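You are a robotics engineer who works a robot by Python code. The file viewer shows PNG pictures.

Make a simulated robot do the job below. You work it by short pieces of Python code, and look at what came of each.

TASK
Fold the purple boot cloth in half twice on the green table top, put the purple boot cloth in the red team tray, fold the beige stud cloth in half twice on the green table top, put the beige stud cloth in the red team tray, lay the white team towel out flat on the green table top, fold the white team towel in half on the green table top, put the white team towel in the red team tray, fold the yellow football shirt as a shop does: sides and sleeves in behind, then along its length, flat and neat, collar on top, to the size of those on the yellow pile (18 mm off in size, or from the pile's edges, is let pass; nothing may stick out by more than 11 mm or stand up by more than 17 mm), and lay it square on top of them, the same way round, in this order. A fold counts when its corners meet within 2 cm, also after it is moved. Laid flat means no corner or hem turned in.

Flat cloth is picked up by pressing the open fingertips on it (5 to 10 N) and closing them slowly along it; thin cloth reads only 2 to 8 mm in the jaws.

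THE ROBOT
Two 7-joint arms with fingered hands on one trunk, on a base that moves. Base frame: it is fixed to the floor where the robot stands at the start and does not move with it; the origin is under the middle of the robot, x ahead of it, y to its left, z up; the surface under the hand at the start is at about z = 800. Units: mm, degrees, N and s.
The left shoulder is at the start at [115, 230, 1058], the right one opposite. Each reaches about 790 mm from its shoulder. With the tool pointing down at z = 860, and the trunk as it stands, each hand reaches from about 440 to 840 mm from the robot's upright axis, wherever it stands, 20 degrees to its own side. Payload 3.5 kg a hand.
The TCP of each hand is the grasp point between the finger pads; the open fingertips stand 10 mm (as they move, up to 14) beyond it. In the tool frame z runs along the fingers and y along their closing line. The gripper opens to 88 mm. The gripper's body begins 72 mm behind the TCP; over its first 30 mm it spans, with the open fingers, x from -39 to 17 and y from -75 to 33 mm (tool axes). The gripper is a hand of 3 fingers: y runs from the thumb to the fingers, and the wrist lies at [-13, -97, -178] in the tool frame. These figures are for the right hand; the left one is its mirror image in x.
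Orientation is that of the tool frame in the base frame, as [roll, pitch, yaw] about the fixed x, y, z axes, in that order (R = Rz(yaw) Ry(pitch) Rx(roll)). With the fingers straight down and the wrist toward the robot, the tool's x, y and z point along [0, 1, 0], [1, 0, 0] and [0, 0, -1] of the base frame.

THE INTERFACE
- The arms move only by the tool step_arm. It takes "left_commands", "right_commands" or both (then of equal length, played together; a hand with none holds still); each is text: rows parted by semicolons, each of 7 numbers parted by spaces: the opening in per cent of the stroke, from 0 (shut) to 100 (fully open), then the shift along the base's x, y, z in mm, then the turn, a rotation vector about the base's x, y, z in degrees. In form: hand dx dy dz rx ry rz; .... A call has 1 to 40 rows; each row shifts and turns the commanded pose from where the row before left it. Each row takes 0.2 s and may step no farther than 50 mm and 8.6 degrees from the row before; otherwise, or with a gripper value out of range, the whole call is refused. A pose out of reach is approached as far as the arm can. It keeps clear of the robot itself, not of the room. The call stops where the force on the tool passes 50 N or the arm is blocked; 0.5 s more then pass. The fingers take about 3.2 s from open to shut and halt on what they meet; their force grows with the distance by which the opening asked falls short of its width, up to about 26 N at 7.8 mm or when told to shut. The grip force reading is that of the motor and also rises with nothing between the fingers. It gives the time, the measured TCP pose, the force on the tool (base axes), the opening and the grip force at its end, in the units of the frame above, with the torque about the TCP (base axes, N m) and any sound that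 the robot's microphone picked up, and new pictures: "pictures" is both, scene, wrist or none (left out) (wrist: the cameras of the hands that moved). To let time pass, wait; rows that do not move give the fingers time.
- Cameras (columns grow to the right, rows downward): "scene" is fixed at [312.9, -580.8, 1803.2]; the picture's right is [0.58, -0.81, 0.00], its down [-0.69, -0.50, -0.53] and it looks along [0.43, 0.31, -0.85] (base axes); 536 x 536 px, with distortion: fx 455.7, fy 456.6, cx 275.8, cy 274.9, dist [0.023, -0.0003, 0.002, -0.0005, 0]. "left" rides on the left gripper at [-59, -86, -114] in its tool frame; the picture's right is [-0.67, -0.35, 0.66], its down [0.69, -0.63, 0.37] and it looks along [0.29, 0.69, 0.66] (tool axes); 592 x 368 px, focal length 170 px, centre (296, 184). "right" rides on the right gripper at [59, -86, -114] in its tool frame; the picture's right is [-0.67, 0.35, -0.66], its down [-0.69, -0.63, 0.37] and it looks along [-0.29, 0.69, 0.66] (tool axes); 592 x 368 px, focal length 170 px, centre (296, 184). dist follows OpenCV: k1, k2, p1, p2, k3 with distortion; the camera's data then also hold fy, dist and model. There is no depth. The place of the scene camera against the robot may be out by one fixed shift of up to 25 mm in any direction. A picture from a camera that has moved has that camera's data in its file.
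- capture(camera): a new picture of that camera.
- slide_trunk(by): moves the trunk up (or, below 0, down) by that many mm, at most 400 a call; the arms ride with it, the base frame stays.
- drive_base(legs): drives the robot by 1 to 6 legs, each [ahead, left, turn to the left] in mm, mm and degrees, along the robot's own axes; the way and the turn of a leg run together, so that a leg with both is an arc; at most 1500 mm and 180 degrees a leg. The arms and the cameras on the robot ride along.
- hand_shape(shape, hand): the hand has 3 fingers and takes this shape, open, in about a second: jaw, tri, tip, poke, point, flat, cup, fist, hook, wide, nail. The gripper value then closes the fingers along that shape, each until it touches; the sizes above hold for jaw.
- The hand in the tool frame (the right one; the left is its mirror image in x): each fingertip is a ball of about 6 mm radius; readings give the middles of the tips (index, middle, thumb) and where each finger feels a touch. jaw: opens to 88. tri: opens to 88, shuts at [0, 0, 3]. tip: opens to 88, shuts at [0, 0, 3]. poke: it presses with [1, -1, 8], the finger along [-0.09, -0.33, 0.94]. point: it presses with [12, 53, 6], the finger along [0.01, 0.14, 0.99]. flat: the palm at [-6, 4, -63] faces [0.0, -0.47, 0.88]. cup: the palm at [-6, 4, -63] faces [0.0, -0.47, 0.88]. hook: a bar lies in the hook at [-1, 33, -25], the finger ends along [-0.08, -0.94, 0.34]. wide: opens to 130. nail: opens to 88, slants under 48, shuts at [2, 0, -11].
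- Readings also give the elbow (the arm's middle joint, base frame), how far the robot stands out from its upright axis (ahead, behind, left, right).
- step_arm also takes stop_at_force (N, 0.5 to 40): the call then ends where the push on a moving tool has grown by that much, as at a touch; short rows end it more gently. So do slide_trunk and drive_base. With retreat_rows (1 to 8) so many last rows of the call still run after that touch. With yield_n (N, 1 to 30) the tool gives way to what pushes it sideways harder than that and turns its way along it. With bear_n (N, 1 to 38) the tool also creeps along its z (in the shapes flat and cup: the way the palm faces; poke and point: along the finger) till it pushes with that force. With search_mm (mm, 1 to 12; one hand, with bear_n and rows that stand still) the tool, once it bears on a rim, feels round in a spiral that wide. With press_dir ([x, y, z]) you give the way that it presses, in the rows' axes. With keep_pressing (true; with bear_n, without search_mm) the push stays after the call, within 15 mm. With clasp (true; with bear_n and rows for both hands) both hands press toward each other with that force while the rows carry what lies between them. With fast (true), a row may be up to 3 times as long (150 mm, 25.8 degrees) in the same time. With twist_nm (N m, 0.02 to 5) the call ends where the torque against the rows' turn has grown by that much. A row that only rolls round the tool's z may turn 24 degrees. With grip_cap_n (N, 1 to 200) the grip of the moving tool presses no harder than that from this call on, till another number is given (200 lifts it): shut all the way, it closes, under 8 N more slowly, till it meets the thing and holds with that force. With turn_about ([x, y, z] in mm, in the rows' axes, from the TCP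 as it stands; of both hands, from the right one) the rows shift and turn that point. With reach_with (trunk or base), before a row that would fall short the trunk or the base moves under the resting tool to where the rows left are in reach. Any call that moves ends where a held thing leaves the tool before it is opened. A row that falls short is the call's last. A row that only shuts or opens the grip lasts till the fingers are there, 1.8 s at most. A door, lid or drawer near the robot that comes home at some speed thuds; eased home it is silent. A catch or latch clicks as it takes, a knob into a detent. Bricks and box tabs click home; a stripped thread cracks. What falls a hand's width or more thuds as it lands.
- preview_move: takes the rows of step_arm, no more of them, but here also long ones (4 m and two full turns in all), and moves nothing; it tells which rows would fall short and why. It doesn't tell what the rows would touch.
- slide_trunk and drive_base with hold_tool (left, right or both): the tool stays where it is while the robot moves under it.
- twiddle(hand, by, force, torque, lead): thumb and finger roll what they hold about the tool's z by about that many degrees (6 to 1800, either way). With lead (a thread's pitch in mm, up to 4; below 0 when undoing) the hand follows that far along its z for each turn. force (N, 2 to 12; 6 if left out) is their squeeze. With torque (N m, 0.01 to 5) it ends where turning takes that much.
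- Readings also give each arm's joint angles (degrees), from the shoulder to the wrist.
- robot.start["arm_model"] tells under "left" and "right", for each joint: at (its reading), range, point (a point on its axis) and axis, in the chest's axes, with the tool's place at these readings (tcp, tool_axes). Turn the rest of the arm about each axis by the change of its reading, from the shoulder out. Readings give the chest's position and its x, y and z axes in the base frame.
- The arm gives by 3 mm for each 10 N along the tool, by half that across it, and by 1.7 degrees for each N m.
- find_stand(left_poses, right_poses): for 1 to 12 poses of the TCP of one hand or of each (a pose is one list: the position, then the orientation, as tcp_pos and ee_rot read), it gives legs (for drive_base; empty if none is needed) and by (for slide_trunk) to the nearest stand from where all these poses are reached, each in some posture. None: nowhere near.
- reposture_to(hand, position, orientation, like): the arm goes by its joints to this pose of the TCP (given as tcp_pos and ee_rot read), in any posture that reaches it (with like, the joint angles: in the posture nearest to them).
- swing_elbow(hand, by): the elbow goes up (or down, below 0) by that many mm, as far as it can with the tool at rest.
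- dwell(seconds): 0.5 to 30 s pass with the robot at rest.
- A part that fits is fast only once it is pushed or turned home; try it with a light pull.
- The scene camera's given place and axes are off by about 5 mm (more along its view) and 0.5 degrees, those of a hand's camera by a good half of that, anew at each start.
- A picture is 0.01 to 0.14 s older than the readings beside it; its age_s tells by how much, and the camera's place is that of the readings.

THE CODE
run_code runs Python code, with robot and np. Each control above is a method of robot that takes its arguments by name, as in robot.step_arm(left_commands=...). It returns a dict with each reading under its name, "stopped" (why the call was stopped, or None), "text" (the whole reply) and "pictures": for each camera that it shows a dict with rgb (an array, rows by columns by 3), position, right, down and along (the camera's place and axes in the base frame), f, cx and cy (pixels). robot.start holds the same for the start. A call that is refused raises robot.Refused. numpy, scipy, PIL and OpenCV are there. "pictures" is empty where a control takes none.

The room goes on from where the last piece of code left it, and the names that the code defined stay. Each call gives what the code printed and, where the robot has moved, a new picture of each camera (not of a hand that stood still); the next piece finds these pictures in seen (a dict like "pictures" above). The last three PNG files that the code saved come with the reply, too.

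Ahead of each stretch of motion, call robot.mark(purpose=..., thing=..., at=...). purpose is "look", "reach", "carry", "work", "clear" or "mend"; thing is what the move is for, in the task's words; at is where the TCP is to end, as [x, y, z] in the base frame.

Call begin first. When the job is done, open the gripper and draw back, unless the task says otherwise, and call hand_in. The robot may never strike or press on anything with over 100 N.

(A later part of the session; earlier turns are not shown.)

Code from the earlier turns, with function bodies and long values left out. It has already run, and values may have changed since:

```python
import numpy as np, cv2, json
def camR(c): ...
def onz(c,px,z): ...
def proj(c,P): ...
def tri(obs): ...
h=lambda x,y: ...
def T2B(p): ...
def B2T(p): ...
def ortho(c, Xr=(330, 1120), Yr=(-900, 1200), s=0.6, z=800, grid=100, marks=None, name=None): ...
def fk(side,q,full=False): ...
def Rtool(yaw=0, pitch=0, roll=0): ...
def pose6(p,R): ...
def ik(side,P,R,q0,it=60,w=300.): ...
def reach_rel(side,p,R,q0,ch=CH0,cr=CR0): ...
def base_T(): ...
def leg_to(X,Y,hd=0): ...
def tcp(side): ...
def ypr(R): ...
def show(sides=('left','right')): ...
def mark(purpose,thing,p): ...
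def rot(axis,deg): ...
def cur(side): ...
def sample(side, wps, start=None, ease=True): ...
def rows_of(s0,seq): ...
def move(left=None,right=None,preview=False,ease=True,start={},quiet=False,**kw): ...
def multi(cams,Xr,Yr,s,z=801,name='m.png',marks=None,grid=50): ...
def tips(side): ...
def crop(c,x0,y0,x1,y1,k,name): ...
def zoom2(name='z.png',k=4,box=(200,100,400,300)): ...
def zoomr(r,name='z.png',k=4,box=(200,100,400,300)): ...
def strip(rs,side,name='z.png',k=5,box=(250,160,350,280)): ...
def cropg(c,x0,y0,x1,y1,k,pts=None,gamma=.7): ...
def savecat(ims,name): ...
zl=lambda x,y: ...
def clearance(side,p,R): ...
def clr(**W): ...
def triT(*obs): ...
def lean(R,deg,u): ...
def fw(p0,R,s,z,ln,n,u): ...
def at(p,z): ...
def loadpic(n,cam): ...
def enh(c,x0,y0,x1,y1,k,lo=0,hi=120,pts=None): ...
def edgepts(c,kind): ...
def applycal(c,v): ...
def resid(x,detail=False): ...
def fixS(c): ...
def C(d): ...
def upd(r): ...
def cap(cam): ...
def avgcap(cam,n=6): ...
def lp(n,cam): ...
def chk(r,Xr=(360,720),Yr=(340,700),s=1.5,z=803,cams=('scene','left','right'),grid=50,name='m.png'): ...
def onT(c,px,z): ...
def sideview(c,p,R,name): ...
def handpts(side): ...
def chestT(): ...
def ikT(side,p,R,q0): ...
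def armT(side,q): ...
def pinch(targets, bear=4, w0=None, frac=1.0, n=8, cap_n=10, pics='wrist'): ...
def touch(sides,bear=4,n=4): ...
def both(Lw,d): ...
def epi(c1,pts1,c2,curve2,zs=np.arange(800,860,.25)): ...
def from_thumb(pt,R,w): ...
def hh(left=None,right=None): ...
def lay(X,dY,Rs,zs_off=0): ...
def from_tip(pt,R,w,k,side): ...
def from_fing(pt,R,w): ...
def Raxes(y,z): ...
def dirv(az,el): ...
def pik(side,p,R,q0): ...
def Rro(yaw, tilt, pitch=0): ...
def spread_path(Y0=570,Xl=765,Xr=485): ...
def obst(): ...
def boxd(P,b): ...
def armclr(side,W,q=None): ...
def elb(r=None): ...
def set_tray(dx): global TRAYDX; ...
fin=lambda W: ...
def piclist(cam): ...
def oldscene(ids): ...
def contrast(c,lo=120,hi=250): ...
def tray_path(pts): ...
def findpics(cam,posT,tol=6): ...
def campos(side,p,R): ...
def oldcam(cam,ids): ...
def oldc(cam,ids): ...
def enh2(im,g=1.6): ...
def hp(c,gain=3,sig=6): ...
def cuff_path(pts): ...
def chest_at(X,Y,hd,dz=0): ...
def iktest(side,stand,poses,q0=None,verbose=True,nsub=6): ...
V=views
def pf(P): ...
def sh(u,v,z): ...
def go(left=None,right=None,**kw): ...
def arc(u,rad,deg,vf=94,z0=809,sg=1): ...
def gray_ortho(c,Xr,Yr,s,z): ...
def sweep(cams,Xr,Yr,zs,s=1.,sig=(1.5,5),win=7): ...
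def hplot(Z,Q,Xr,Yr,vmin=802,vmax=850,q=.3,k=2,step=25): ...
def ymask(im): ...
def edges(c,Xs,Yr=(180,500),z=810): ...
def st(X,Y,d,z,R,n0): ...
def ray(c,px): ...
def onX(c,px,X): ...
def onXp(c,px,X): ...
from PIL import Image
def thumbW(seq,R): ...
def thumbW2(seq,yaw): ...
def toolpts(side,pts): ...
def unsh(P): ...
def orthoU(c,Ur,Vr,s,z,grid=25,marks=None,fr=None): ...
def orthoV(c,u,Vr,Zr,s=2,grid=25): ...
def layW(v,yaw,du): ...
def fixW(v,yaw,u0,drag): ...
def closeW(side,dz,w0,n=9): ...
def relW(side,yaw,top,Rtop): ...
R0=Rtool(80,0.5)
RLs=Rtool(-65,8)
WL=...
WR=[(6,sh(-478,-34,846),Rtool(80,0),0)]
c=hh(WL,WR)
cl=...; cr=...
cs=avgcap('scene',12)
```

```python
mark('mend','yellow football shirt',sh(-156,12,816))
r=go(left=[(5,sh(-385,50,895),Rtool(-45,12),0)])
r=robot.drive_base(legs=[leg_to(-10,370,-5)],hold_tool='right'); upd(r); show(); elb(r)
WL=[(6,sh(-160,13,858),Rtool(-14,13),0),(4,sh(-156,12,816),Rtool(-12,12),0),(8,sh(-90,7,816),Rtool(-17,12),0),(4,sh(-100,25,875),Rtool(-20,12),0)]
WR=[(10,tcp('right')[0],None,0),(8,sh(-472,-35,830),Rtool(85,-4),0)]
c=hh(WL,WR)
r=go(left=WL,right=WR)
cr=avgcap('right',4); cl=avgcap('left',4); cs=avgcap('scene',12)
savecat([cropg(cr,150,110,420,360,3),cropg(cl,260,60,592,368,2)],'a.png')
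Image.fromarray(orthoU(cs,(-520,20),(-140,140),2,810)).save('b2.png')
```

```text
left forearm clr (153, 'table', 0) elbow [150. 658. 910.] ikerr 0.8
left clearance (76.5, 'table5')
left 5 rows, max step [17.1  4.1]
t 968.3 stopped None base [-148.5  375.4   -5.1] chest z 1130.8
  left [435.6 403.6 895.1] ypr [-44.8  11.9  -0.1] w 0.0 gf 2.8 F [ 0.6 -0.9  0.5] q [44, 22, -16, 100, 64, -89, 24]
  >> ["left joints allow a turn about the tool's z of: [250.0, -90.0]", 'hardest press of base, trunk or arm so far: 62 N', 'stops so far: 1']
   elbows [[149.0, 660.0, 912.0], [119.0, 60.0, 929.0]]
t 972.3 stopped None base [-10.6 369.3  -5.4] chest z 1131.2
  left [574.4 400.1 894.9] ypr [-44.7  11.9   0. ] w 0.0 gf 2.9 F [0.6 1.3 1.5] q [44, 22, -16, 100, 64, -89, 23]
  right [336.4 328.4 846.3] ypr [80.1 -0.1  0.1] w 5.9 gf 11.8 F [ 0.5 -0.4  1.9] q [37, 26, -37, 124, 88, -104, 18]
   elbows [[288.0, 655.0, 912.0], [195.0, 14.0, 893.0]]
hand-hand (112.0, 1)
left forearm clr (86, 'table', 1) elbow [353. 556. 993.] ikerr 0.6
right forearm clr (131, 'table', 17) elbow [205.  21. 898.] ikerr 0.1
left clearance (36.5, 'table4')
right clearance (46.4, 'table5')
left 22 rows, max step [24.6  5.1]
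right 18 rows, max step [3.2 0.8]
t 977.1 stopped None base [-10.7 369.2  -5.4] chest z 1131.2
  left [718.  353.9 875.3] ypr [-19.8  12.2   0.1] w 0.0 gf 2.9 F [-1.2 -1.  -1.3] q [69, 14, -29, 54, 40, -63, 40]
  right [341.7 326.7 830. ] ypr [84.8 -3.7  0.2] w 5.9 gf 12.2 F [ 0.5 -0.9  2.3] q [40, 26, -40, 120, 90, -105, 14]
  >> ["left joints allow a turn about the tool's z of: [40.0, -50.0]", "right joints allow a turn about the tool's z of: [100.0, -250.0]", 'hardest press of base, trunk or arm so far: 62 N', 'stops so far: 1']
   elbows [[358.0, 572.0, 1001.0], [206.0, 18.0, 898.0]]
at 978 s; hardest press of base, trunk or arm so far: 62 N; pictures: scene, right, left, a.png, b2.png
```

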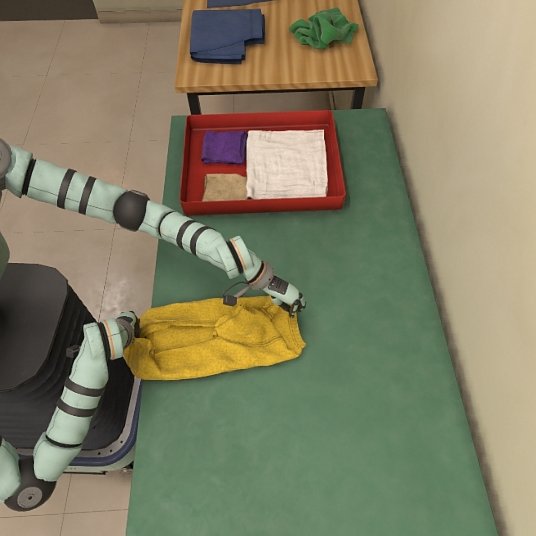

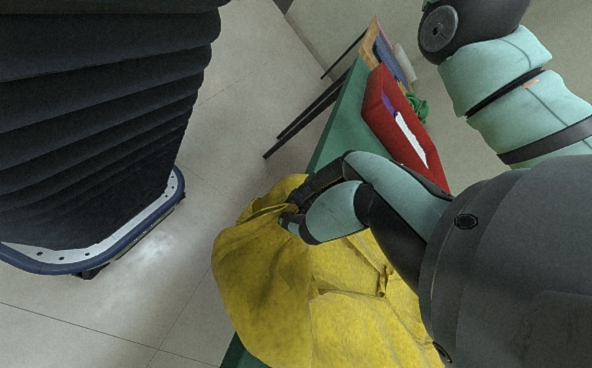

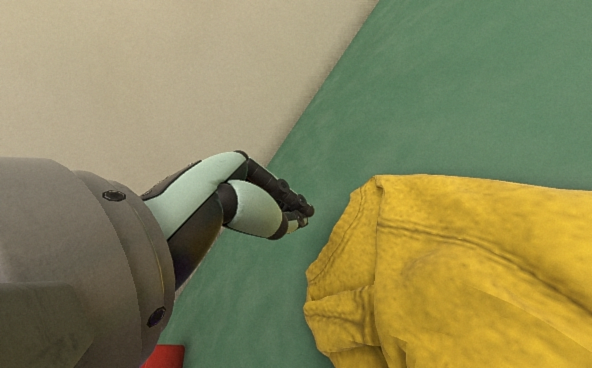

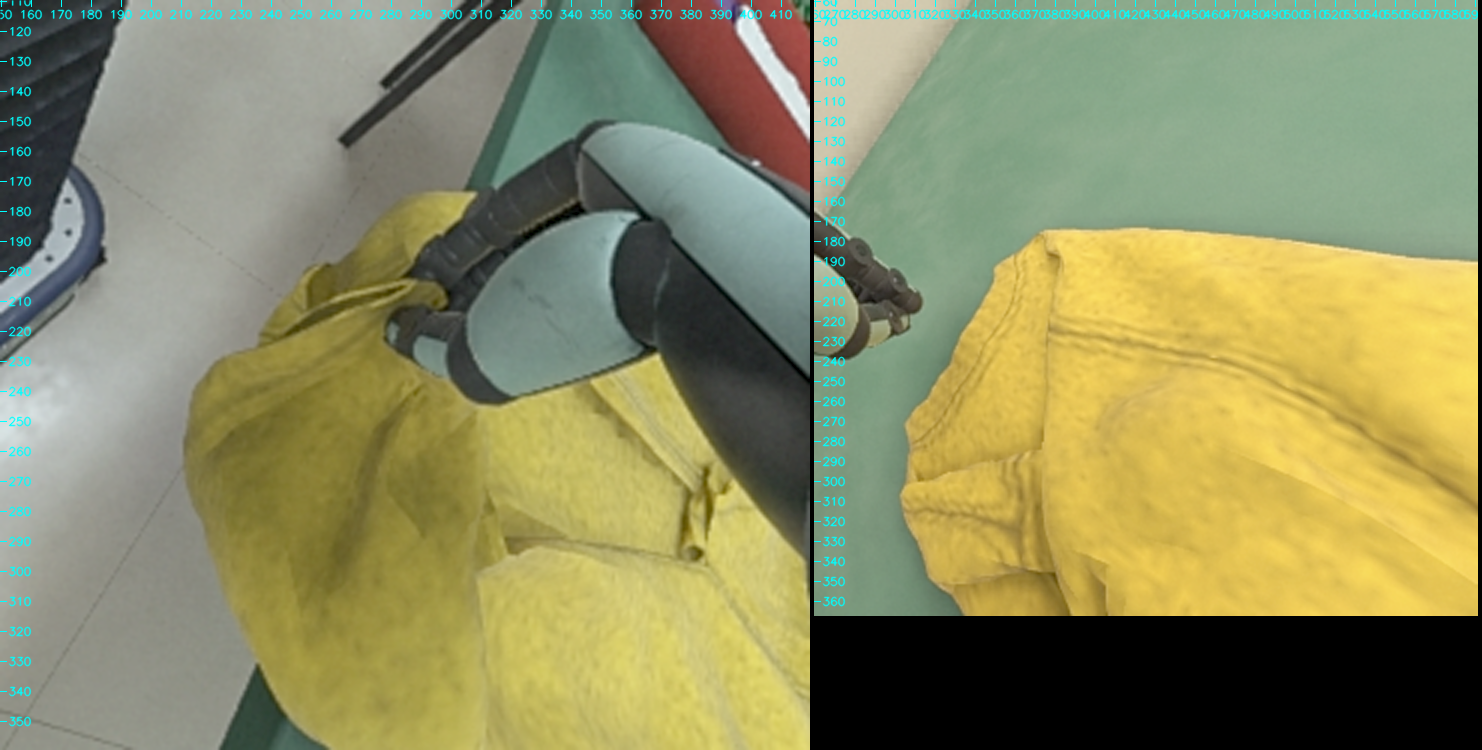

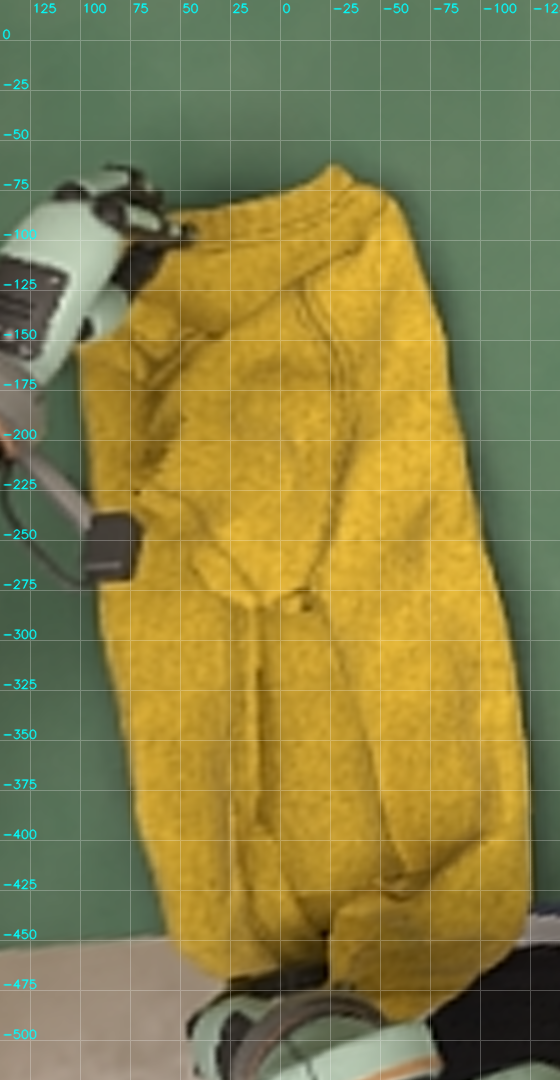

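```python
r=go(left=[(5,sh(-150,13,840),Rtool(-13,12),0),(3,sh(-158,12,814.5),Rtool(-12,12),0)])
r=touch(['left'],bear=4,n=3)
p,R=tcp('left')
r=move(left=[(9,sh(-91,7,p[2]),Rtool(-17,12),0)],bear_n=4)
cr=avgcap('right',4); cl=avgcap('left',4); cs=avgcap('scene',12)
savecat([cropg(cr,150,110,420,360,3),cropg(cl,260,60,592,368,2)],'a.png')
Image.fromarray(orthoU(cs,(-520,20),(-140,140),2,810)).save('b2.png')
```

```text
left forearm clr (96, 'table', 7) elbow [321. 579. 941.] ikerr 0.9
left clearance (35.0, 'table4')
left 8 rows, max step [16.7  1.4]
t 980.3 stopped None base [-10.7 369.2  -5.4] chest z 1131.6
  left [658.  346.1 814.4] ypr [-12.3  11.9  -0.1] w 0.0 gf 14.4 F [-0.6  0.1  2.6] q [57, 13, -33, 69, 27, -71, 60]
  >> ["left joints allow a turn about the tool's z of: [80.0, -70.0]", 'hardest press of base, trunk or arm so far: 62 N', 'stops so far: 1']
   elbows [[321.0, 584.0, 943.0], [205.0, 18.0, 898.0]]
left 3 rows, max step [0. 0.]
t 981.2 stopped None base [-10.7 369.2  -5.4] chest z 1131.6
  left [658.1 345.9 814. ] ypr [-12.3  11.9  -0.1] w 0.0 gf 14.2 F [-0.7  0.1  3.6] q [57, 13, -33, 69, 27, -71, 59]
  >> ["left joints allow a turn about the tool's z of: [80.0, -70.0]", 'hardest press of base, trunk or arm so far: 62 N', 'stops so far: 1']
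left 9 rows, max step [11.2  0.5]
t 983.5 stopped None base [-10.7 369.2  -5.4] chest z 1131.5
  left [725.  335.6 816.3] ypr [-16.8  12.    0.2] w 0.0 gf 3.2 F [-1.1 -1.3  0.2] q [72, 8, -35, 37, 33, -49, 42]
  >> ["left joints allow a turn about the tool's z of: [20.0, -30.0]", 'hardest press of base, trunk or arm so far: 62 N', 'stops so far: 1']
at 984 s; hardest press of base, trunk or arm so far: 62 N; pictures: scene, left, a.png, b2.png
```

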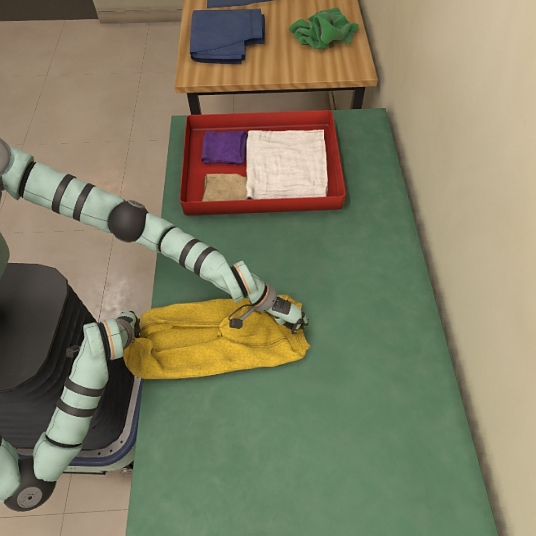

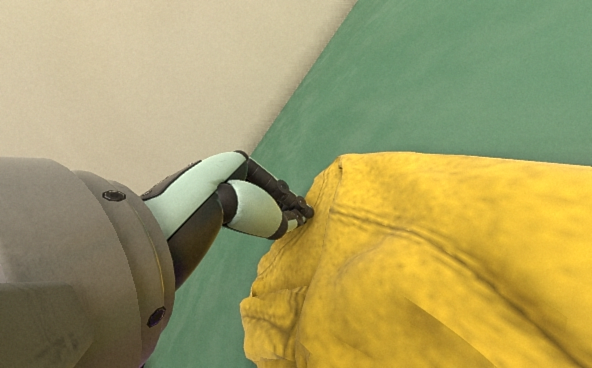

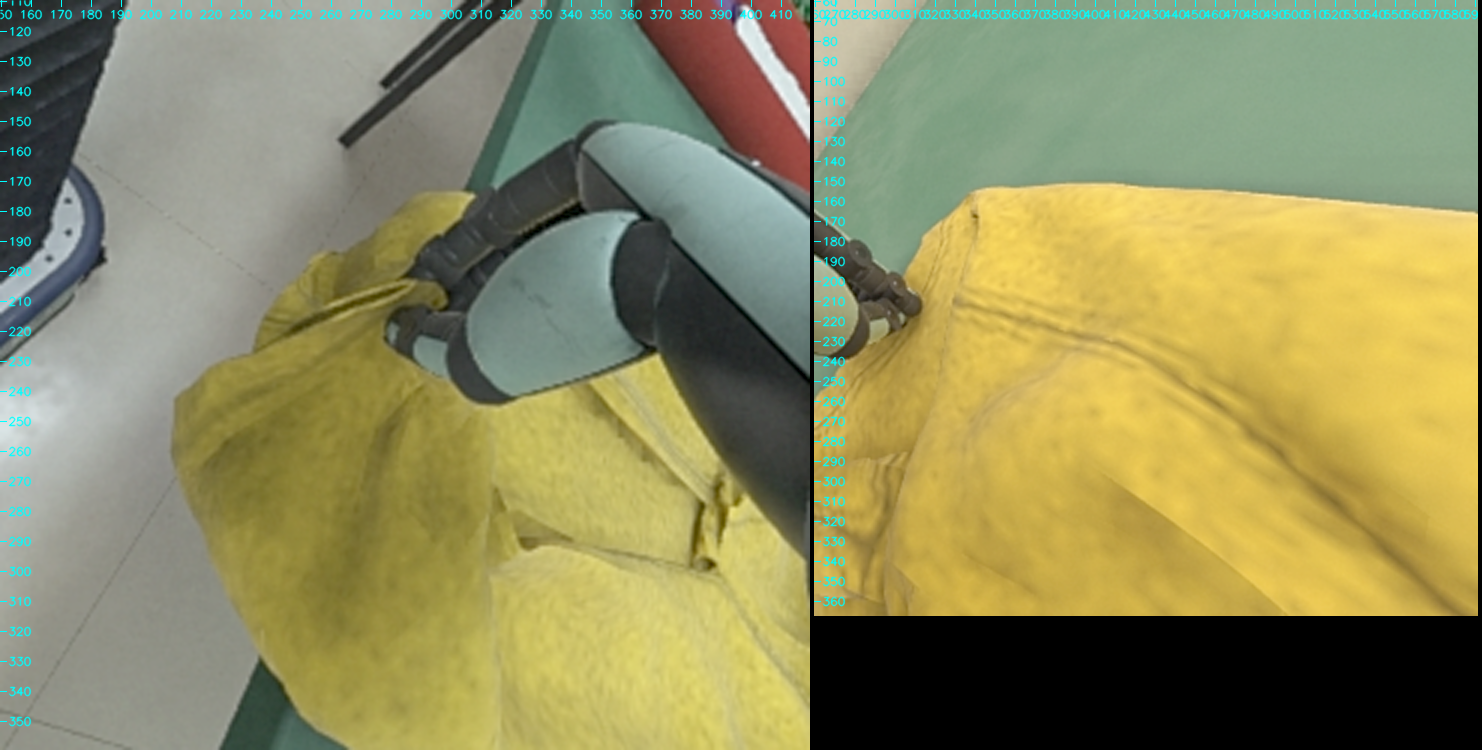

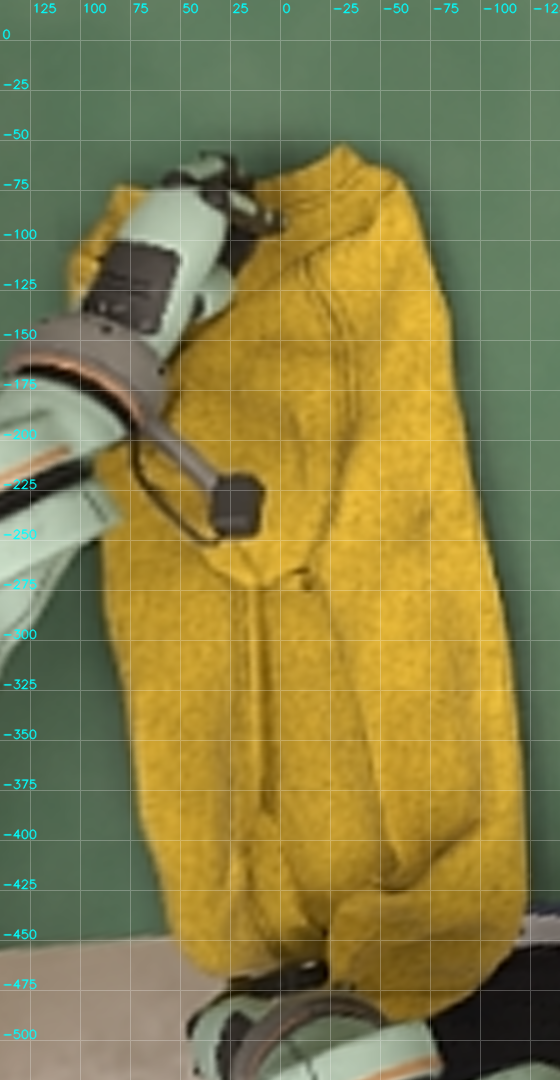

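```python
WL=[(3,sh(-100,8,838),Rtool(-15,12),0),(4,sh(-143,11,836),Rtool(-12,12),0),(3,sh(-147,11,812.3),Rtool(-12,12),0),(1,None,None,0),(9,sh(-90,7,812.3),Rtool(-17,12),0)]
r=go(left=WL)
cr=avgcap('right',4); cl=avgcap('left',4); cs=avgcap('scene',12)
savecat([cropg(cr,150,110,420,360,3),cropg(cl,260,60,592,368,2)],'a.png')
Image.fromarray(orthoU(cs,(-520,20),(-140,140),2,810)).save('b2.png')
```

```text
left forearm clr (104, 'table', 9) elbow [ 358.  528. 1014.] ikerr 1.0
left clearance (32.8, 'table4')
left 20 rows, max step [13.8  0.8]
t 988.5 stopped None base [-10.7 369.2  -5.4] chest z 1131.5
  left [726.1 335.7 813.4] ypr [-17.   11.7   0.1] w 0.0 gf 13.7 F [-2.3 -1.   4.1] q [73, 8, -34, 34, 33, -47, 39]
  >> ["left joints allow a turn about the tool's z of: [10.0, -30.0]", 'hardest press of base, trunk or arm so far: 62 N', 'stops so far: 1']
   elbows [[356.0, 531.0, 1011.0], [205.0, 18.0, 898.0]]
at 989 s; hardest press of base, trunk or arm so far: 62 N; pictures: scene, a.png, b2.png
```

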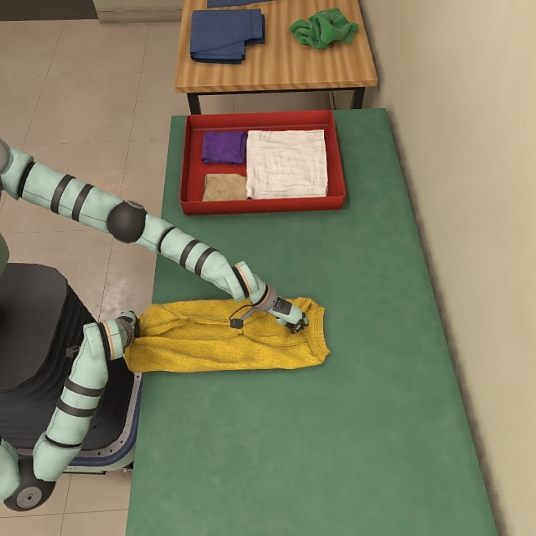

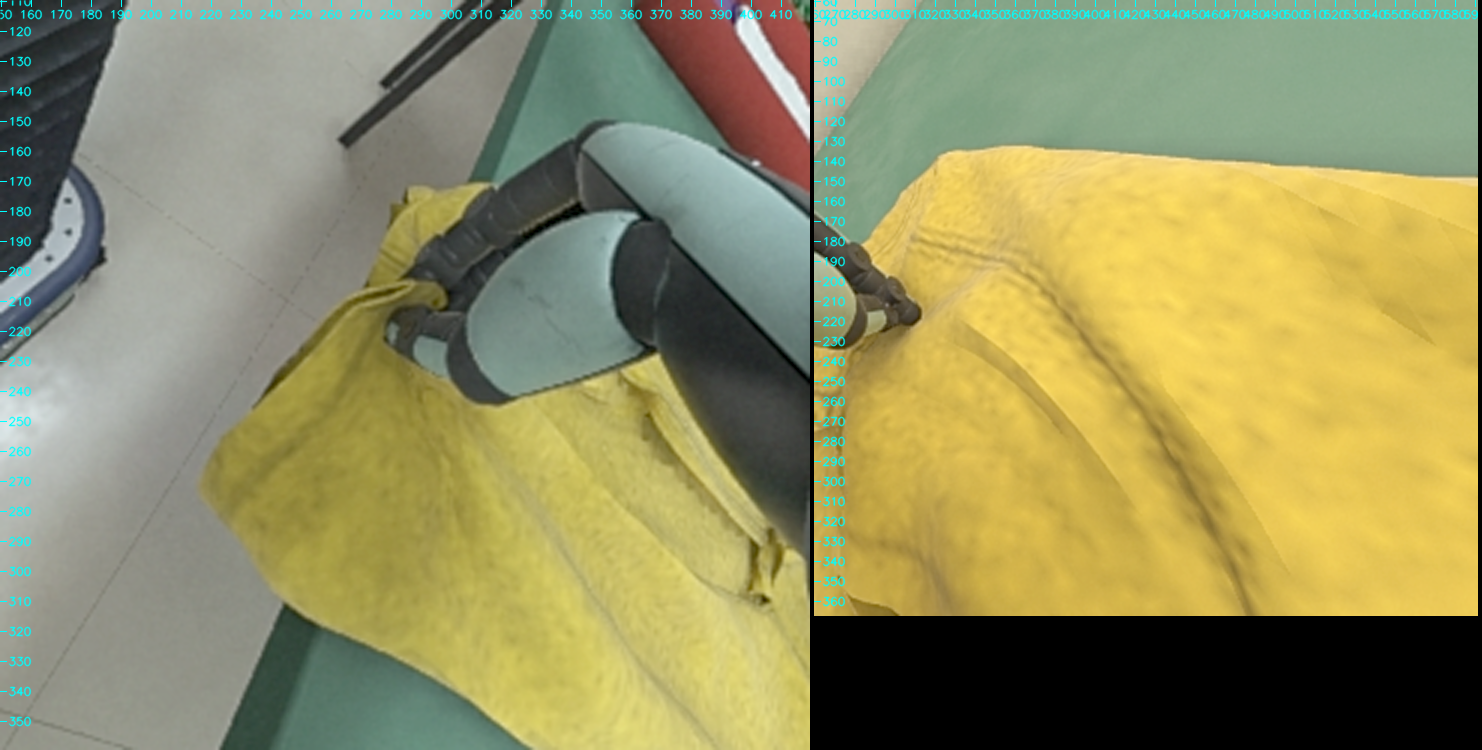

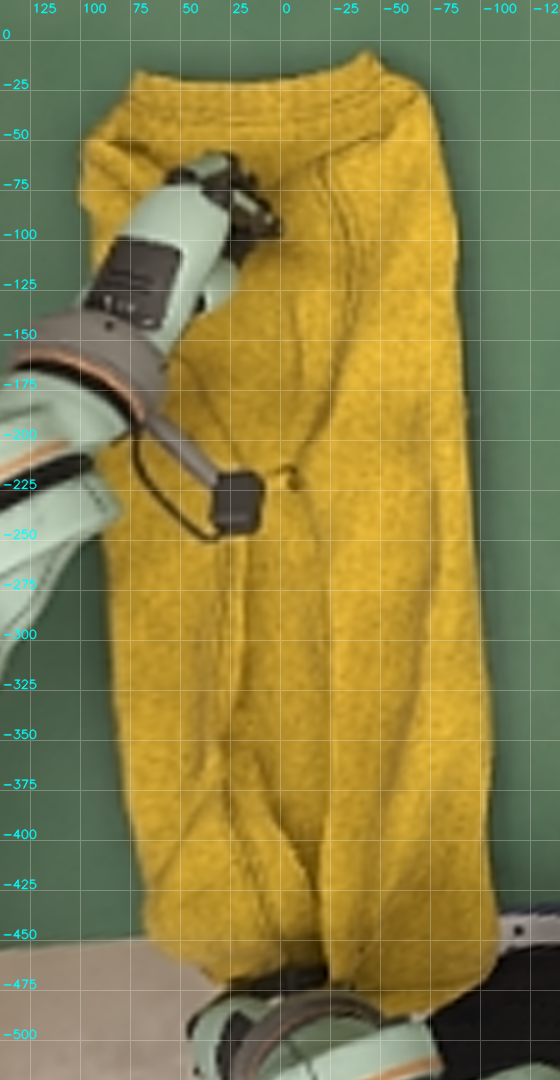

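```python
SO=np.array([806.,337.]); eu=np.array([1.,0]); ev=np.array([0,1.])
Ra=Rtool(88,-8); Rb=Rtool(88,-18)
p1=np.array([341,357,830.]); p2=np.array([341,357,815.]); th=p2+Rb@np.array([0,-9,2.8])
WR=[(5,p1,Ra,0),(3,p2,Rb,0),(5,from_thumb(th+[0,3,0],Rb,30),Rb,(6,30)),(4,from_thumb(th+[-2,28,-1],Rb,30),Rb,30),(5,np.array([318,372,870.]),Rtool(80,0),30)]
mark('mend','yellow football shirt',p2)
hh(None,WR)
r=go(right=WR)
cr=avgcap('right',4); cs=avgcap('scene',12)
savecat([cropg(cr,150,110,450,368,4)],'a.png')
Image.fromarray(orthoU(cs,(-520,20),(-140,140),2,810)).save('b2.png')
```

```text
hand-hand (161.8, 15)
right forearm clr (114, 'table', 16) elbow [223.  45. 901.] ikerr 1.0
right clearance (23.7, 'table5')
right 22 rows, max step [20.1  3.9]
t 994.4 stopped None base [-10.7 369.2  -5.4] chest z 1131.8
  right [318.  372.9 869.9] ypr [80.3 -0.4 -0.3] w 27.7 gf 0.0 F [0.9 0.  0.6] q [44, 22, -44, 126, 86, -107, 30]
  >> ["right joints allow a turn about the tool's z of: [80.0, -140.0]", 'hardest press of base, trunk or arm so far: 62 N', 'stops so far: 1']
   elbows [[356.0, 531.0, 1011.0], [227.0, 44.0, 904.0]]
at 994 s; hardest press of base, trunk or arm so far: 62 N; pictures: scene, right, a.png, b2.png
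```

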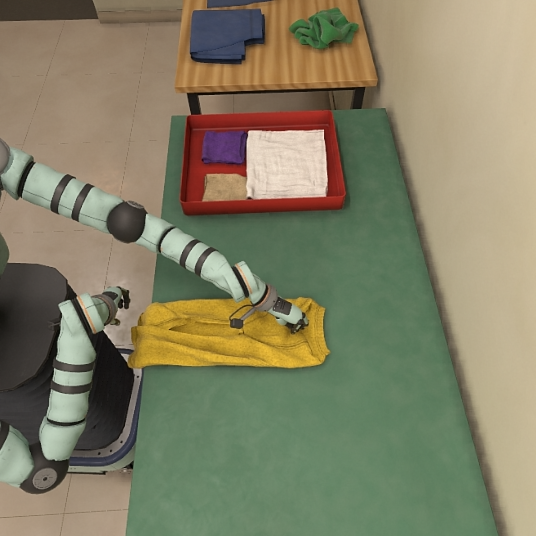

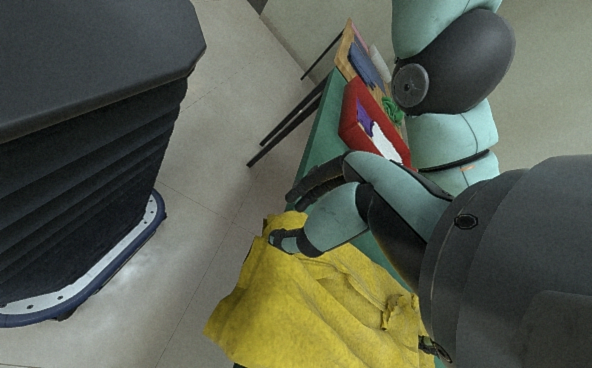

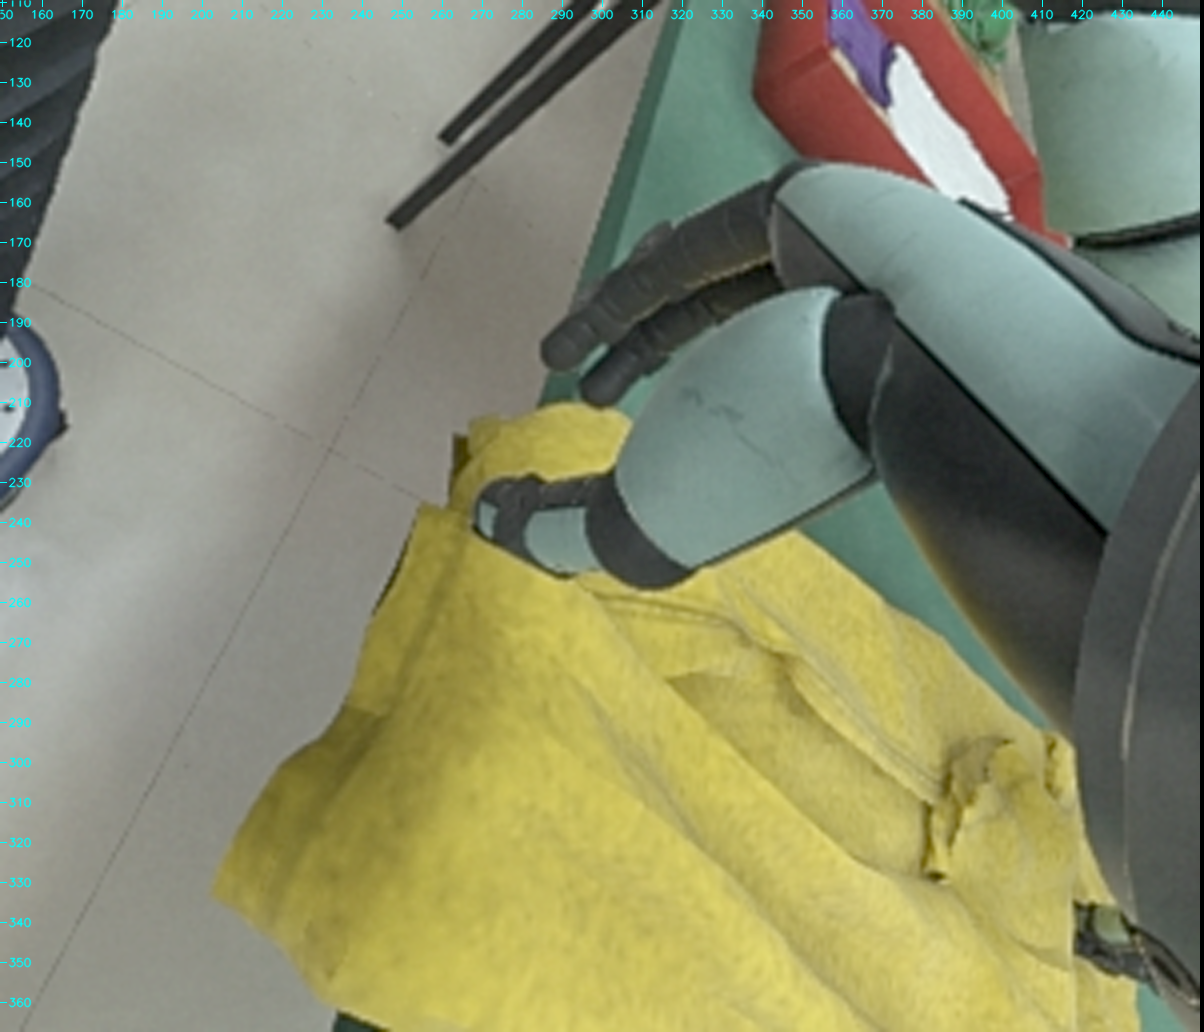

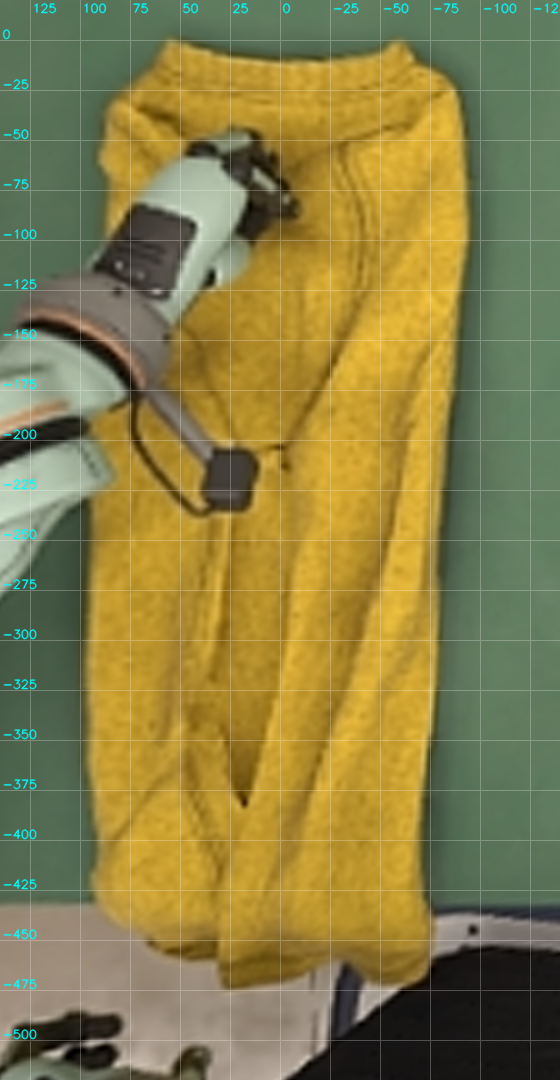

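```python
mark('clear','yellow football shirt',sh(-115,55,900))
r=go(left=[(2,sh(-82,0,835),None,0),(5,sh(-115,55,905),Rtool(-20,14),0)])
r=robot.drive_base(legs=[leg_to(-155,362,-2)],hold_tool='right'); upd(r); show(); elb(r)
mark('reach','yellow football shirt',sh(-320,80,925))
WL=[(9,sh(-320,88,925),Rtool(-17,12),0)]; WR=[(9,sh(-320,-62,925),Rtool(13,12),0)]
hh(WL,WR)
r=go(left=WL,right=WR)
cl=avgcap('left',6); cr=avgcap('right',6); cs=avgcap('scene',12); V['t3']=(cl,cr,cs)
savecat([orthoU(c,(-500,10),(-130,130),1.9,812) for c in (cs,cl,cr)],'a.png')
Z,Q=sweep([cl,cr],(350,700),(230,470),np.arange(799,850,1.),s=2,sig=(1.2,5),win=8)
Image.fromarray(hplot(Z,Q,(350,700),(230,470),vmax=845,k=3,step=15)).save('b2.png')
```

```text
left forearm clr (126, 'table', 0) elbow [347. 621. 980.] ikerr 0.7
left clearance (41.6, 'table5')
left 7 rows, max step [25.8  0.8]
t 996.3 stopped None base [-10.7 369.2  -5.4] chest z 1131.0
  left [689.8 392.4 903.8] ypr [-20.   14.   -0.2] w 0.0 gf 3.0 F [0.5 0.3 0.4] q [62, 23, -28, 74, 45, -73, 46]
  >> ["left joints allow a turn about the tool's z of: [70.0, -90.0]", 'hardest press of base, trunk or arm so far: 62 N', 'stops so far: 1']
   elbows [[348.0, 628.0, 981.0], [227.0, 44.0, 904.0]]
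t 999.7 stopped None base [-147.7  365.    -1.4] chest z 1131.9
  left [545.7 426.3 903.9] ypr [-16.5  13.9  -0.2] w 0.0 gf 3.2 F [ 0.2 -0.4  0.4] q [62, 23, -29, 74, 45, -73, 46]
  right [320.8 374.7 869.5] ypr [80.4 -0.   0. ] w 27.7 gf 0.1 F [-0.5 -0.8  0.6] q [53, 18, -32, 97, 90, -101, 8]
   elbows [[189.0, 641.0, 982.0], [143.0, 77.0, 935.0]]
hand-hand (29.4, 2)
left forearm clr (179, 'table', 0) elbow [175. 658. 963.] ikerr 0.3
right forearm clr (190, 'table', 0) elbow [154.  83. 947.] ikerr 0.0
left clearance (124.0, 'table4')
right clearance (91.3, 'table5')
left 9 rows, max step [10.5  0.2]
right 9 rows, max step [33.3  7.6]
t 1002.5 stopped None base [-147.6  365.    -1.4] chest z 1131.8
  left [486.3 425.  924.6] ypr [-17.   12.1  -0.2] w 0.0 gf 3.4 F [1.1 0.1 0.9] q [56, 25, -27, 92, 50, -90, 55]
  right [486.2 275.  925.5] ypr [12.9 11.9 -0.1] w 0.0 gf 2.9 F [ 1.5 -0.5  1.2] q [55, 17, -21, 90, 44, -93, 52]
  >> ["left joints allow a turn about the tool's z of: [110.0, -110.0]", "right joints allow a turn about the tool's z of: [90.0, -100.0]", 'hardest press of base, trunk or arm so far: 62 N', 'stops so far: 1']
   elbows [[173.0, 659.0, 962.0], [154.0, 81.0, 947.0]]
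at 1007 s; hardest press of base, trunk or arm so far: 62 N; pictures: scene, right, left, a.png, b2.png
```

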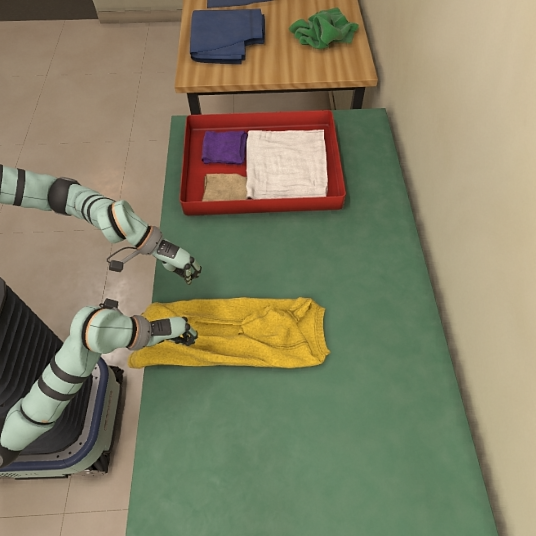

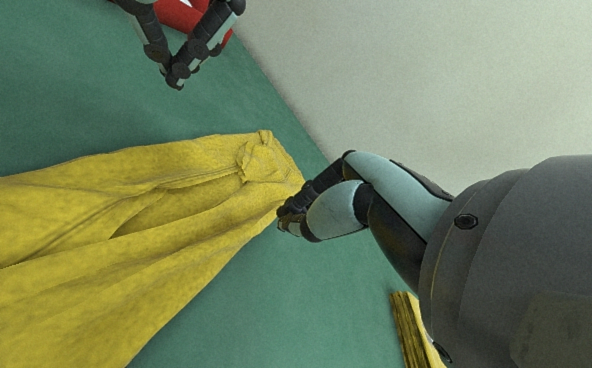

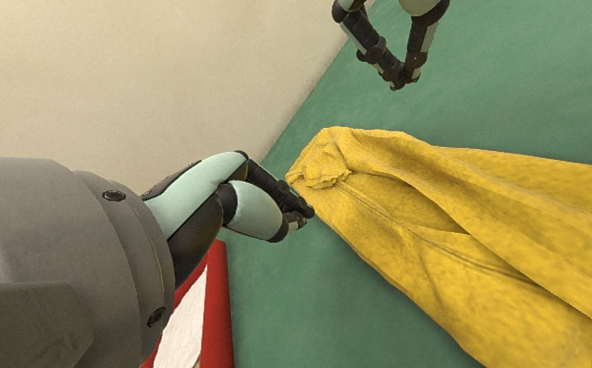

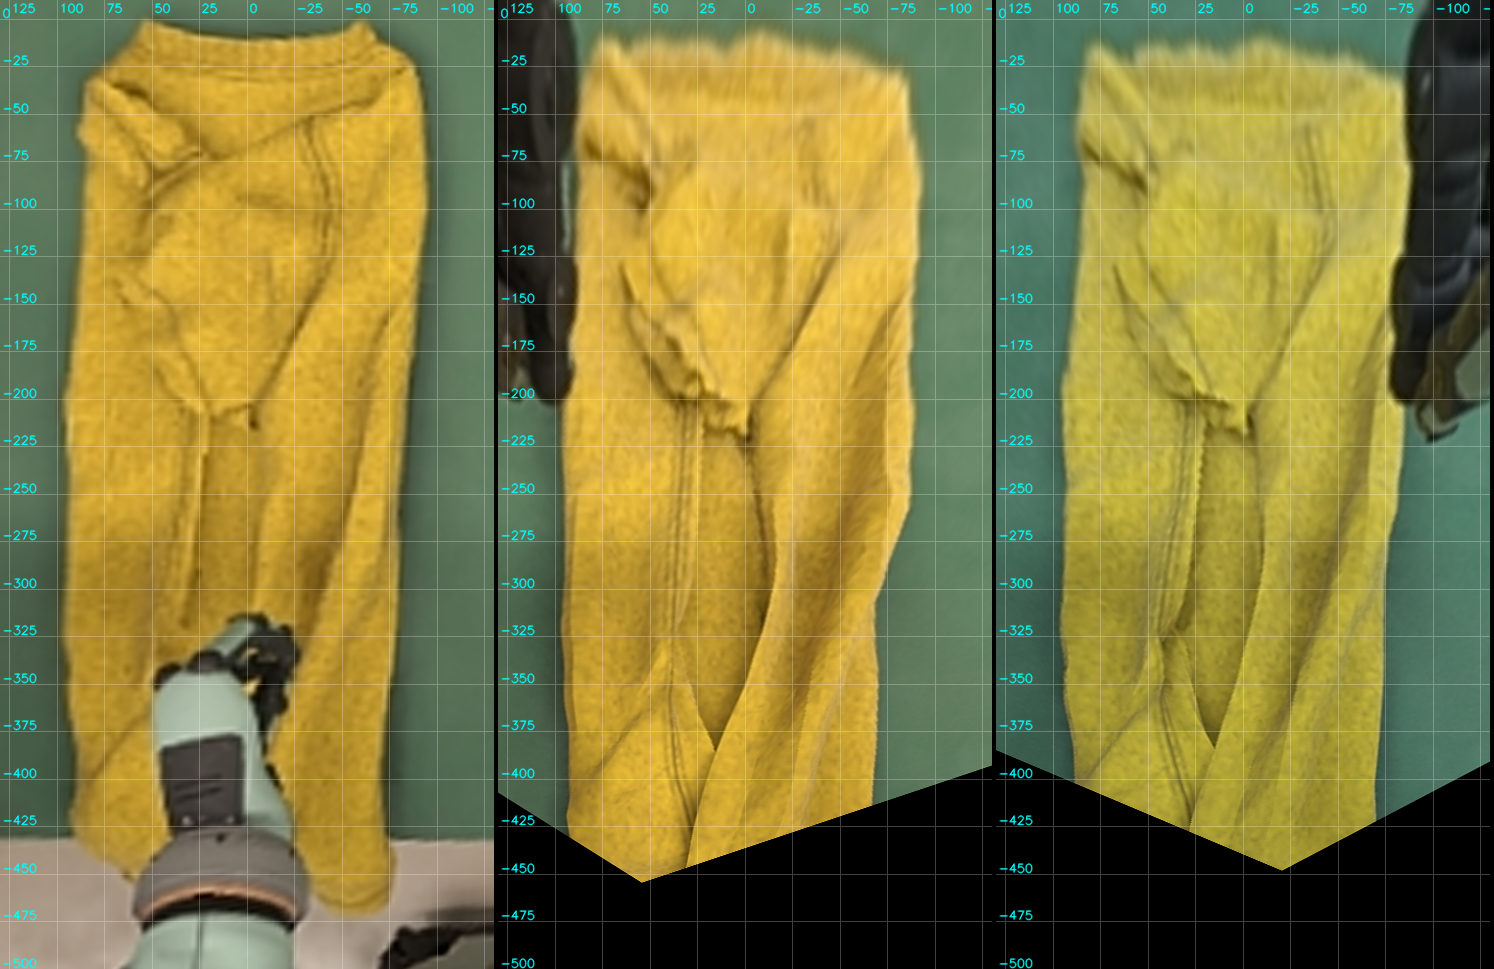

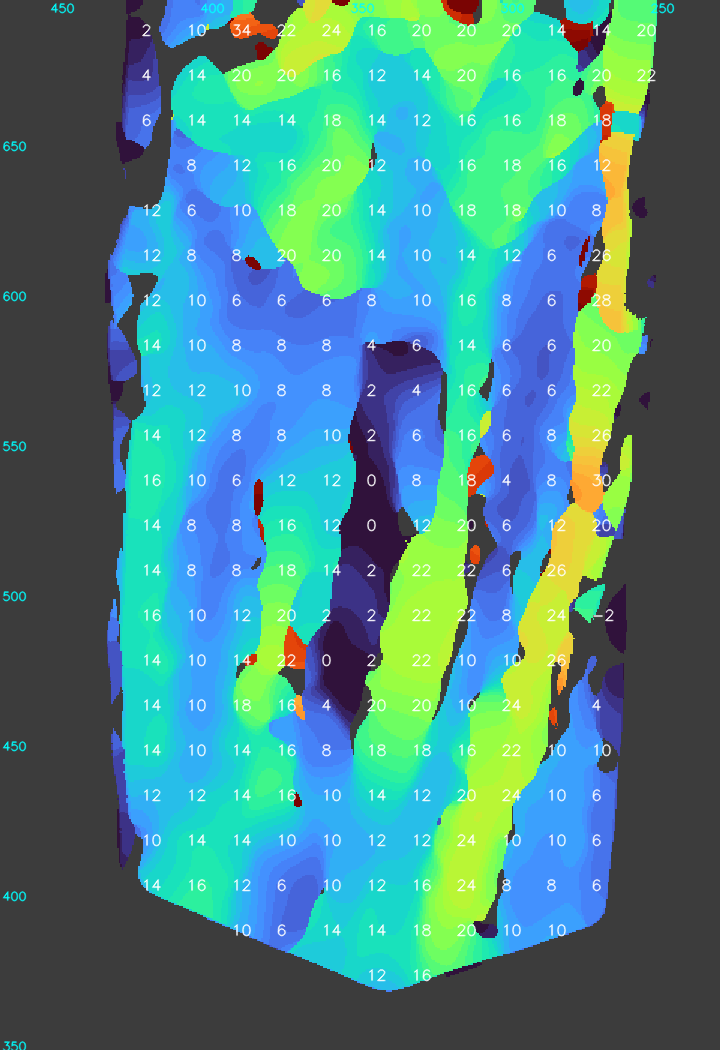

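```python
def stroke(a,b,z,R,n0=4,n=4,up=848):
    return [(n0,sh(a[0],a[1],up),R,0),(3,sh(a[0],a[1],z),R,0),(n,sh(b[0],b[1],z),R,0),(2,sh(b[0],b[1],up-6),R,0)]
WR=stroke((-225,-63),(-225,-80),814.8,Rtool(13,19),n0=5)+stroke((-345,-8),(-347,13),814.5,Rtool(18,12),n0=4)
WR2=stroke((-418,-2),(-420,23),815,Rtool(22,14),n0=4)+[(5,np.array([345,292,850.]),Rtool(22,30),(0,25))]
WL=[(10,np.array([345,470,880.]),Rtool(-22,30),(0,45))]
hh(WL,WR)
mark('mend','yellow football shirt',sh(-225,-63,815))
r=go(left=WL,right=WR)
hh(None,WR2)
r=go(right=WR2)
cl=avgcap('left',6); cr=avgcap('right',6); cs=avgcap('scene',12); V['t4']=(cl,cr,cs)
savecat([orthoU(c,(-500,10),(-130,130),1.9,812) for c in (cs,cl,cr)],'a.png')
savecat([cropg(cl,280,80,560,330,3),cropg(cr,60,80,330,330,3)],'b2.png')
```

```text
hand-hand (49.2, 0)
left forearm clr (189, 'table', 1) elbow [ 20. 755. 885.] ikerr 1.0
right forearm clr (102, 'table', 11) elbow [130. 116. 916.] ikerr 0.9
left clearance (106.7, 'table4')
right clearance (30.3, 'table4')
left 10 rows, max step [22.9  1.9]
right 27 rows, max step [48.1  2.2]
t 1013.2 stopped None base [-147.6  365.    -1.4] chest z 1132.1
  left [343.8 470.7 880.4] ypr [-22.2  29.9   0.3] w 42.9 gf 0.0 F [-0.9  0.5  2.5] q [21, 36, -28, 129, 24, -68, 54]
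  right [458.3 349.  842.1] ypr [18.1 12.1  0. ] w 0.0 gf 3.4 F [ 1.  -0.4  1.1] q [51, 12, -33, 85, 34, -79, 52]
  >> ["left joints allow a turn about the tool's z of: [60.0, -60.0]", "right joints allow a turn about the tool's z of: [60.0, -100.0]", 'hardest press of base, trunk or arm so far: 62 N', 'stops so far: 1']
   elbows [[16.0, 755.0, 887.0], [134.0, 104.0, 922.0]]
hand-hand (62.4, 12)
right forearm clr (145, 'table', 6) elbow [ 11.   8. 867.] ikerr 1.0
right clearance (36.5, 'table5')
right 18 rows, max step [24.7  3.2]
t 1017.9 stopped None base [-147.6  365.    -1.4] chest z 1131.9
  right [345.2 291.7 850. ] ypr [22.3 30.1 -0.1] w 25.0 gf 0.0 F [ 0.6 -0.7  0.9] q [25, 27, -35, 121, 16, -65, 53]
  >> ["right joints allow a turn about the tool's z of: [40.0, -70.0]", 'hardest press of base, trunk or arm so far: 62 N', 'stops so far: 1']
   elbows [[18.0, 755.0, 886.0], [11.0, 6.0, 866.0]]
at 1018 s; hardest press of base, trunk or arm so far: 62 N; pictures: scene, right, left, a.png, b2.png
```

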